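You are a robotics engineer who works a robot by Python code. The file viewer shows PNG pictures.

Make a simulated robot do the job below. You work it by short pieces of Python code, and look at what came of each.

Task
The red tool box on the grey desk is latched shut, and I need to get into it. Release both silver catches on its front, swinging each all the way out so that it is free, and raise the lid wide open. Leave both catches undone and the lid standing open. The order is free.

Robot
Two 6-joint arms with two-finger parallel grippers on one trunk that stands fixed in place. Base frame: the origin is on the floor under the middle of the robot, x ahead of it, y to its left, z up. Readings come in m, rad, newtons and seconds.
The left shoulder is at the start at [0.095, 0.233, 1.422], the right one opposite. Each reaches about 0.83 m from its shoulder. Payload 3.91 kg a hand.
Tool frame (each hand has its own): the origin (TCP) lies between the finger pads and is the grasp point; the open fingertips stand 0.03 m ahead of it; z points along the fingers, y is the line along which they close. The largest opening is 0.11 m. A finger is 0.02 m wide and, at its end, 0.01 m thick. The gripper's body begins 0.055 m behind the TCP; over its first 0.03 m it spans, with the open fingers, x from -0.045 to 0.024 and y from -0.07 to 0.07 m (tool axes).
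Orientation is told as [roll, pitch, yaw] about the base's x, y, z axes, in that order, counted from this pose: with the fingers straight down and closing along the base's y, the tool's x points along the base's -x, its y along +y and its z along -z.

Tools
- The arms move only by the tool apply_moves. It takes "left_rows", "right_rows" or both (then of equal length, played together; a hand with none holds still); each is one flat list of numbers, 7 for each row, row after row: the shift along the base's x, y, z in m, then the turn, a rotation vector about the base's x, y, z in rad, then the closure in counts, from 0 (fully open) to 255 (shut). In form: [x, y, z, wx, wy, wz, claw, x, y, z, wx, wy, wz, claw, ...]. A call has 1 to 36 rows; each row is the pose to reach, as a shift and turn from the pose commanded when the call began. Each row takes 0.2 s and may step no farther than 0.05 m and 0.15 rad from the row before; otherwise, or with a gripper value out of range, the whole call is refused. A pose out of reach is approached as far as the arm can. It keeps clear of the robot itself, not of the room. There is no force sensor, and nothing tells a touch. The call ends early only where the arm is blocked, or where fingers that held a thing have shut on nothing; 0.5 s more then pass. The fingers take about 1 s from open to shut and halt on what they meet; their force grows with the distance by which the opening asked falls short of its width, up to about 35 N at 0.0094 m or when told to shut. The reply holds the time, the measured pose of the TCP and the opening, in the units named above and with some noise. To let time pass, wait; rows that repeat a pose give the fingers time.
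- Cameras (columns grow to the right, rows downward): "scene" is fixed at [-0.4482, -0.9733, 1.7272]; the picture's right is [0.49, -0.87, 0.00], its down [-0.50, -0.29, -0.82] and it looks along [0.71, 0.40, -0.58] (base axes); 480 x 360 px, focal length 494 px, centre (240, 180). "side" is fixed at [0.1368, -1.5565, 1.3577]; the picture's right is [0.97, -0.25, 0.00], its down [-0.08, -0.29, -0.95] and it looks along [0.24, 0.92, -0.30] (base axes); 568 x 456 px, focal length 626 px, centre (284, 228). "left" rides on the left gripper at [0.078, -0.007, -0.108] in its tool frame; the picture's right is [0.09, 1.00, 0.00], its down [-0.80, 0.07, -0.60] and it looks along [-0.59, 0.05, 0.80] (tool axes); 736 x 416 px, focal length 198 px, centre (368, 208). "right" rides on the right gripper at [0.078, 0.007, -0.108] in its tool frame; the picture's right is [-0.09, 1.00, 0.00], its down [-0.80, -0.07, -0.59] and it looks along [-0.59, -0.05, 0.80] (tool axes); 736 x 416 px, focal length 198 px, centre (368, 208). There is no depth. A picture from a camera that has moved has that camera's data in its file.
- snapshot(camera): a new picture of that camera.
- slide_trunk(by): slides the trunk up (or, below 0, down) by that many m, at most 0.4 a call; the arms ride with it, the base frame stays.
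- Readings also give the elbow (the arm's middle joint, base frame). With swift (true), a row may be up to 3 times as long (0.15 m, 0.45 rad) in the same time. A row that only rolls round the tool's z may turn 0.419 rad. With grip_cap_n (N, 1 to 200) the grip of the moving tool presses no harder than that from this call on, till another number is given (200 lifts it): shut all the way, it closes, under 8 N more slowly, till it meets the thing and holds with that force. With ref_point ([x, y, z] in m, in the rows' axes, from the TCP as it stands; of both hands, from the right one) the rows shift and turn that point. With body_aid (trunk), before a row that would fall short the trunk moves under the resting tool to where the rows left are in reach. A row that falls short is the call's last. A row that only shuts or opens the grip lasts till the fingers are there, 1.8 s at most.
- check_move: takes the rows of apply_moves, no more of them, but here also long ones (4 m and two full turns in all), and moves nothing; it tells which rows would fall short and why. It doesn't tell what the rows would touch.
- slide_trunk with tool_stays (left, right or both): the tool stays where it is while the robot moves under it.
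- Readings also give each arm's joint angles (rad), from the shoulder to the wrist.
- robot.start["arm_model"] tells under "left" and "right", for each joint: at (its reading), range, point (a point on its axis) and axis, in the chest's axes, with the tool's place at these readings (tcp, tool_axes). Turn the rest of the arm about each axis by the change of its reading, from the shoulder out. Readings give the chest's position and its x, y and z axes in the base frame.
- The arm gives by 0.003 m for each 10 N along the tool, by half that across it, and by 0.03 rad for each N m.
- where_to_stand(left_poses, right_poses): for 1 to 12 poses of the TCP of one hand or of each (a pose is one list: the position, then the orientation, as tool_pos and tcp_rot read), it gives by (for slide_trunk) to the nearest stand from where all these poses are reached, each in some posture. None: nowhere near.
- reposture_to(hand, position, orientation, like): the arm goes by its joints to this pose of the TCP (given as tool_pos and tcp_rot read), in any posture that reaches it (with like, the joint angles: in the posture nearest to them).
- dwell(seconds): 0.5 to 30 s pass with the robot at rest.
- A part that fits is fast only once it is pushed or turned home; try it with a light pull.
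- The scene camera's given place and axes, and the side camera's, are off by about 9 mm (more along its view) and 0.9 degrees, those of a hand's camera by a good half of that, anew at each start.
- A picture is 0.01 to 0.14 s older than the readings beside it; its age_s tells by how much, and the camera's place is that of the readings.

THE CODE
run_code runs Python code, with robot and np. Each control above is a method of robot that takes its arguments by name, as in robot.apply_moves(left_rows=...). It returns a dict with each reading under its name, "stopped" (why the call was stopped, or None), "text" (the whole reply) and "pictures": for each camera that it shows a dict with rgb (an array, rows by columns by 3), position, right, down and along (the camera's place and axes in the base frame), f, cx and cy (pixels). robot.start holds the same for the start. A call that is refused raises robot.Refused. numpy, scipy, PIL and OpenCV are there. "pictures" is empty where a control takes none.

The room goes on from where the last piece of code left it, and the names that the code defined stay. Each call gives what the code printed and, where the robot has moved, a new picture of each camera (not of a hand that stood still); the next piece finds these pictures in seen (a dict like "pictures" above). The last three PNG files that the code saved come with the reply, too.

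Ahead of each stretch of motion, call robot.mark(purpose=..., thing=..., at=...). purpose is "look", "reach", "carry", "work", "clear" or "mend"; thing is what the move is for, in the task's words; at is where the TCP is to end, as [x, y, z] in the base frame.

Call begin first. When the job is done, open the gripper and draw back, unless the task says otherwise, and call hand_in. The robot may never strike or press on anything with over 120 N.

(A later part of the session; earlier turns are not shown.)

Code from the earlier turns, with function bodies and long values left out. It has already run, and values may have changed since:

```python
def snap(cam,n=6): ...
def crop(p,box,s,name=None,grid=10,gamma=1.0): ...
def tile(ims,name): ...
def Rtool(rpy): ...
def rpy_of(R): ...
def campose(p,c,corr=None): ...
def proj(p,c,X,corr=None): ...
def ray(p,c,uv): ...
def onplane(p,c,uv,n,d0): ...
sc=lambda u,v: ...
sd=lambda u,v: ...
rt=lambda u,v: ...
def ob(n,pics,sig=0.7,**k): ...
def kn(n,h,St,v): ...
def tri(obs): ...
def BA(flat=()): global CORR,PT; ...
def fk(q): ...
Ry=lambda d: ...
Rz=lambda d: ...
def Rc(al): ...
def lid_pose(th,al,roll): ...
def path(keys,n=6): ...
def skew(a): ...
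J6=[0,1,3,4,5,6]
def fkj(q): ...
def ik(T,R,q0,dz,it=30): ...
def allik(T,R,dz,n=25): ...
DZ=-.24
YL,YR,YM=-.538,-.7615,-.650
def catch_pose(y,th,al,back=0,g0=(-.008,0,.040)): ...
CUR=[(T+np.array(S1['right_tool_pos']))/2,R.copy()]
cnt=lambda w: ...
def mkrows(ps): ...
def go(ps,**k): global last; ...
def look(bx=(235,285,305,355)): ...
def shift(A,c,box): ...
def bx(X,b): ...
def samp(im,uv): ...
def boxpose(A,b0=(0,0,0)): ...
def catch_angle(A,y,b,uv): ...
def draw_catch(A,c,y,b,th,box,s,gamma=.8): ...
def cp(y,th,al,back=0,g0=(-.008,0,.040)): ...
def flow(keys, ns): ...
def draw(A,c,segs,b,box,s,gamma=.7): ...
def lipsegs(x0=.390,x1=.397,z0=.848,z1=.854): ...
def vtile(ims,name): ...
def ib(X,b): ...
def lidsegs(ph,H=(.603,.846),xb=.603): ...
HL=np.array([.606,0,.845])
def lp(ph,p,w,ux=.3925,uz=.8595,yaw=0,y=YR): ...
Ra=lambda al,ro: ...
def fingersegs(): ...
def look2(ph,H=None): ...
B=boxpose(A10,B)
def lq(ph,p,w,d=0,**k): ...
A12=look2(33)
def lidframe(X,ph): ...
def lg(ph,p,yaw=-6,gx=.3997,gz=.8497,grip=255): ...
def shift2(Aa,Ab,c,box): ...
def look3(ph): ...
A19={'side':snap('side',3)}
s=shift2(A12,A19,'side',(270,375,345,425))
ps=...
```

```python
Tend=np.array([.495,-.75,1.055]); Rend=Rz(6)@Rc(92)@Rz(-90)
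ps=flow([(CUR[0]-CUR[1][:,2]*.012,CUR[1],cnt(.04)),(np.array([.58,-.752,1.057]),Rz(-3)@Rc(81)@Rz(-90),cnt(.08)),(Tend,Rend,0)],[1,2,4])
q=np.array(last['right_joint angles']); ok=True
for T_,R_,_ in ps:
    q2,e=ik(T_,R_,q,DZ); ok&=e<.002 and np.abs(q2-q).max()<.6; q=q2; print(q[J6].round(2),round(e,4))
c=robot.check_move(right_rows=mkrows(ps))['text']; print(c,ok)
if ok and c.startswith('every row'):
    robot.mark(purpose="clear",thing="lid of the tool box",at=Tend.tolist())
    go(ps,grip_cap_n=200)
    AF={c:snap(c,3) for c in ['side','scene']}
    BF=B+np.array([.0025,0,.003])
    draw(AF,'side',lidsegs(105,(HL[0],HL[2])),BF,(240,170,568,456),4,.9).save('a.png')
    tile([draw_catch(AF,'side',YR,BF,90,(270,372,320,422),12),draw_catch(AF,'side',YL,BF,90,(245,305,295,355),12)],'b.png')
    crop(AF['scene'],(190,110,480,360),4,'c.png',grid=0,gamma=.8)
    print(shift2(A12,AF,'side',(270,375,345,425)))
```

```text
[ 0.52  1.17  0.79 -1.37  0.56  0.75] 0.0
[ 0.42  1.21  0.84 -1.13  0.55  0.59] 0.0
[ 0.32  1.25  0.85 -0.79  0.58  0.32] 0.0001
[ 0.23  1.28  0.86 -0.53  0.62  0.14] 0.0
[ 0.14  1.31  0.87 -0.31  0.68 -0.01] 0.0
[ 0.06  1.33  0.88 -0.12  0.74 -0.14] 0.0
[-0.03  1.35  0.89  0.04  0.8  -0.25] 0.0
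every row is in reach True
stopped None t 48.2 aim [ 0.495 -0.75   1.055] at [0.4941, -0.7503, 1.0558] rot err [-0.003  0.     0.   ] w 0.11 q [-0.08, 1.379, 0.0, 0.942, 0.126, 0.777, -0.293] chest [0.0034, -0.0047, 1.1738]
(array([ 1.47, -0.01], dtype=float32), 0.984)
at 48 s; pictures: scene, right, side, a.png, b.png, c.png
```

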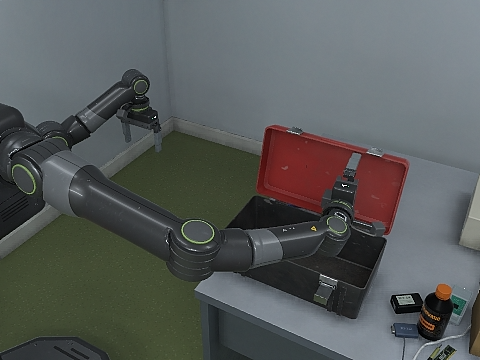

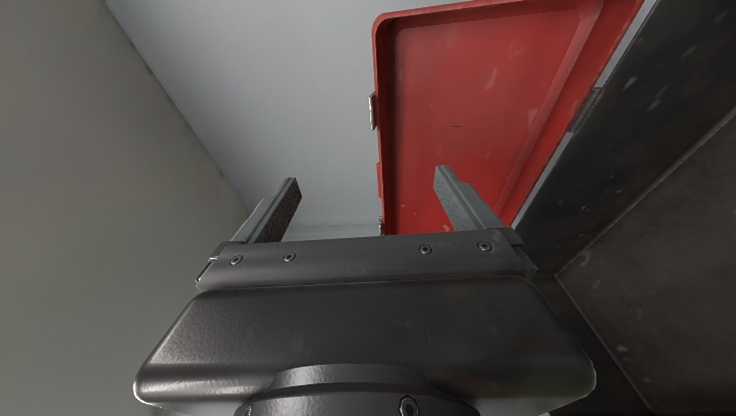

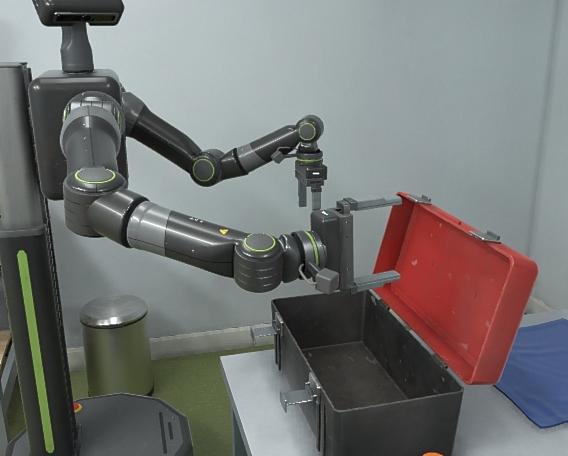

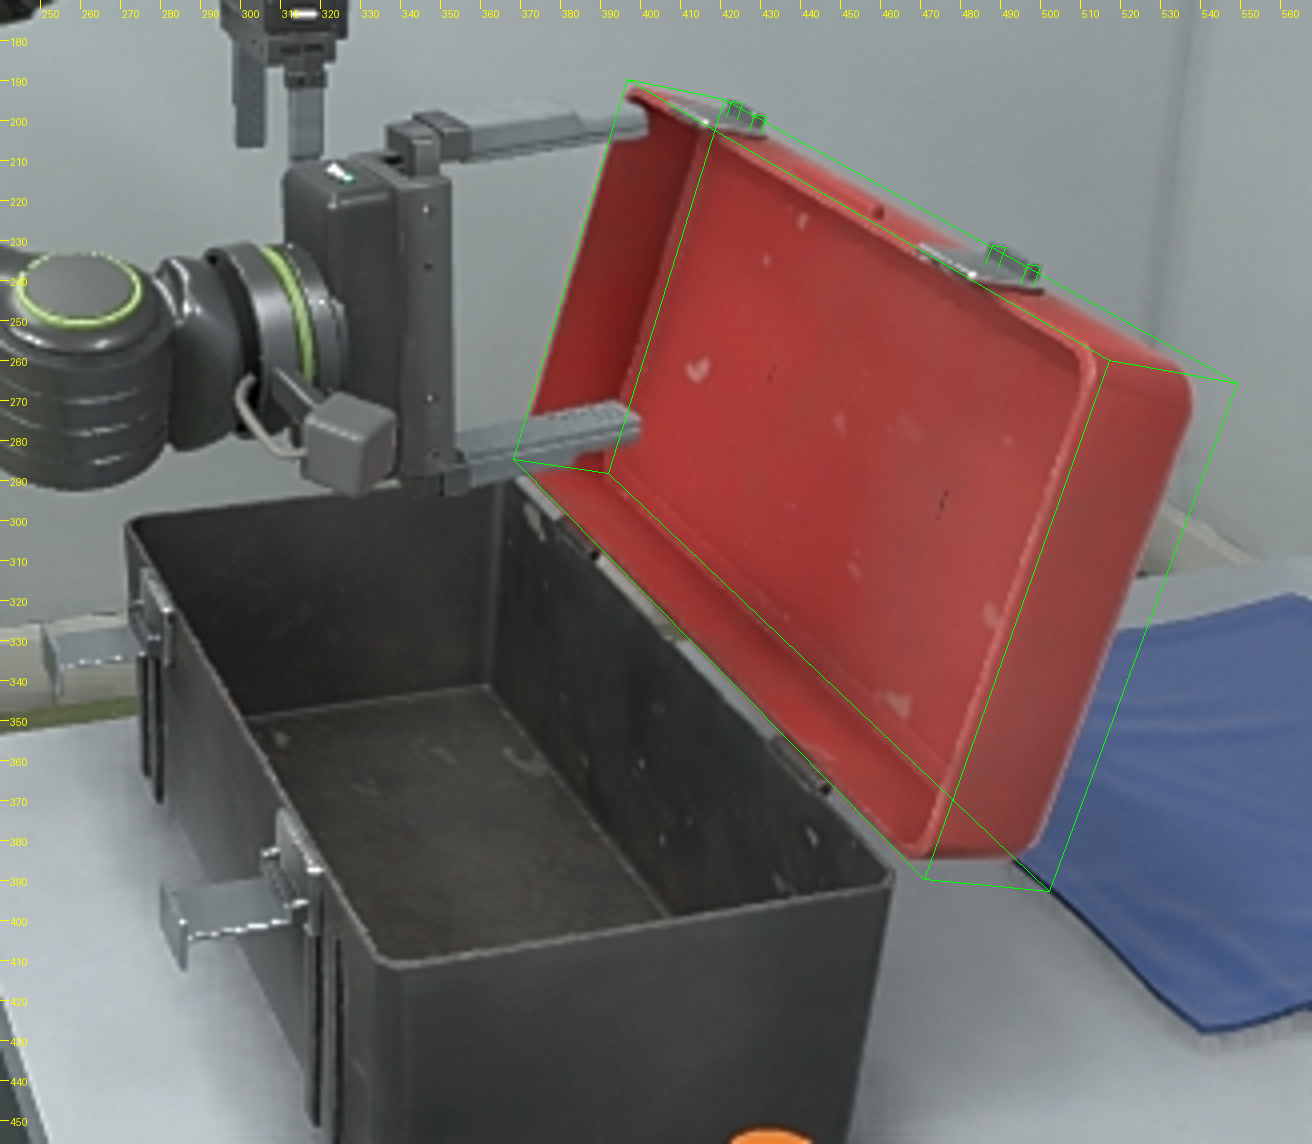

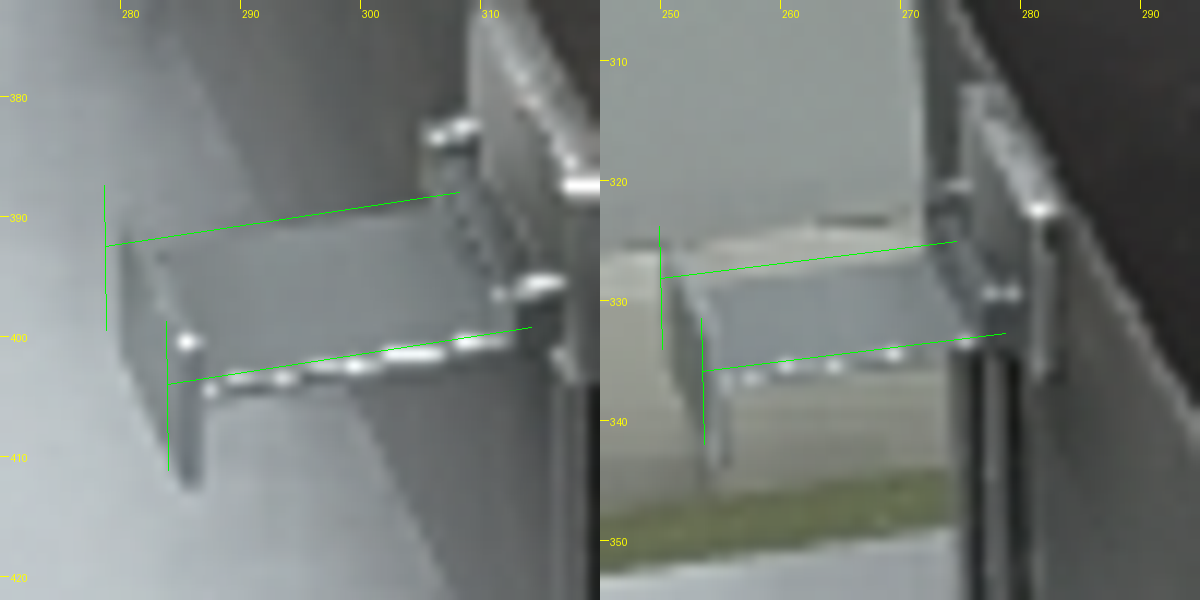

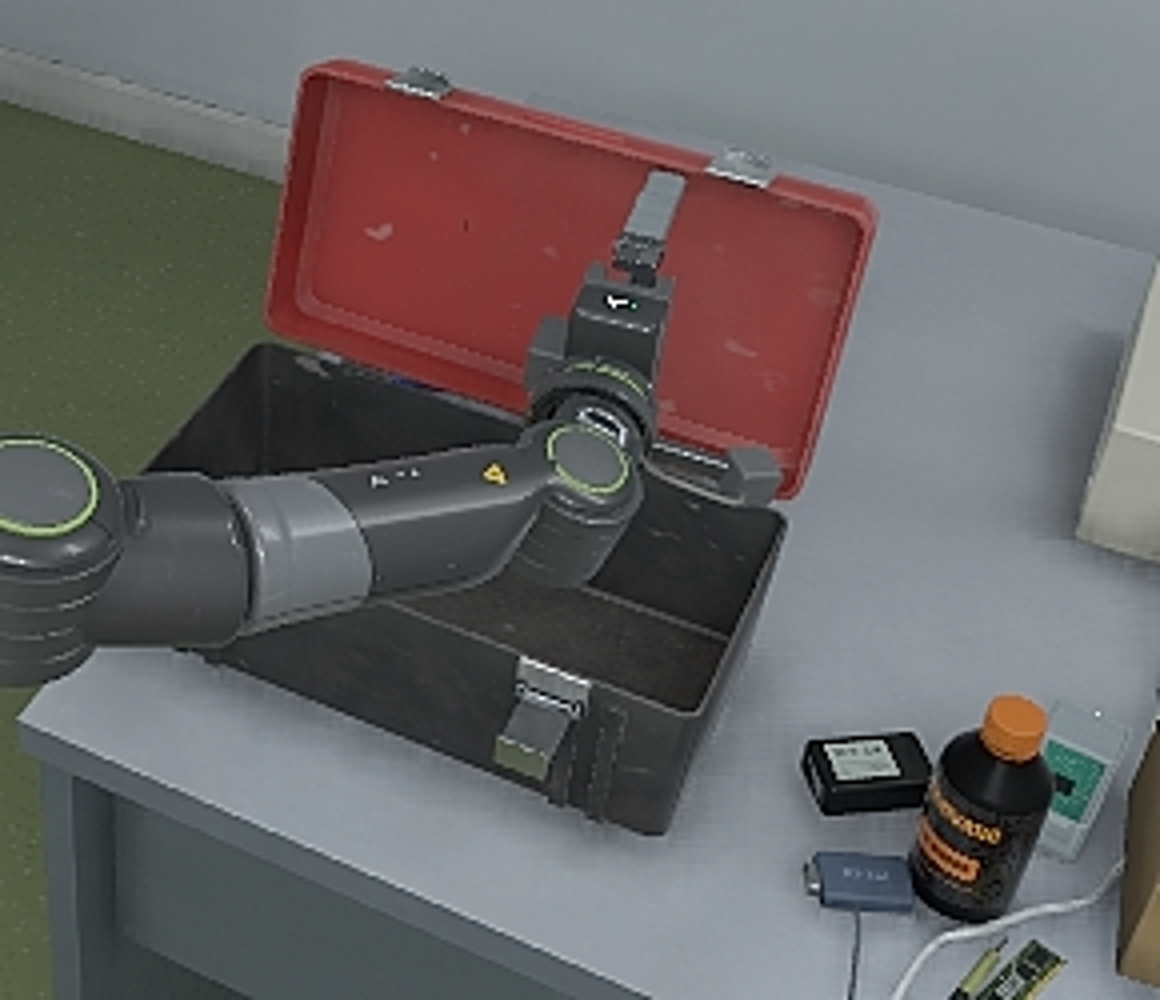

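Request:
hand_in()

```text
Handed in.
```

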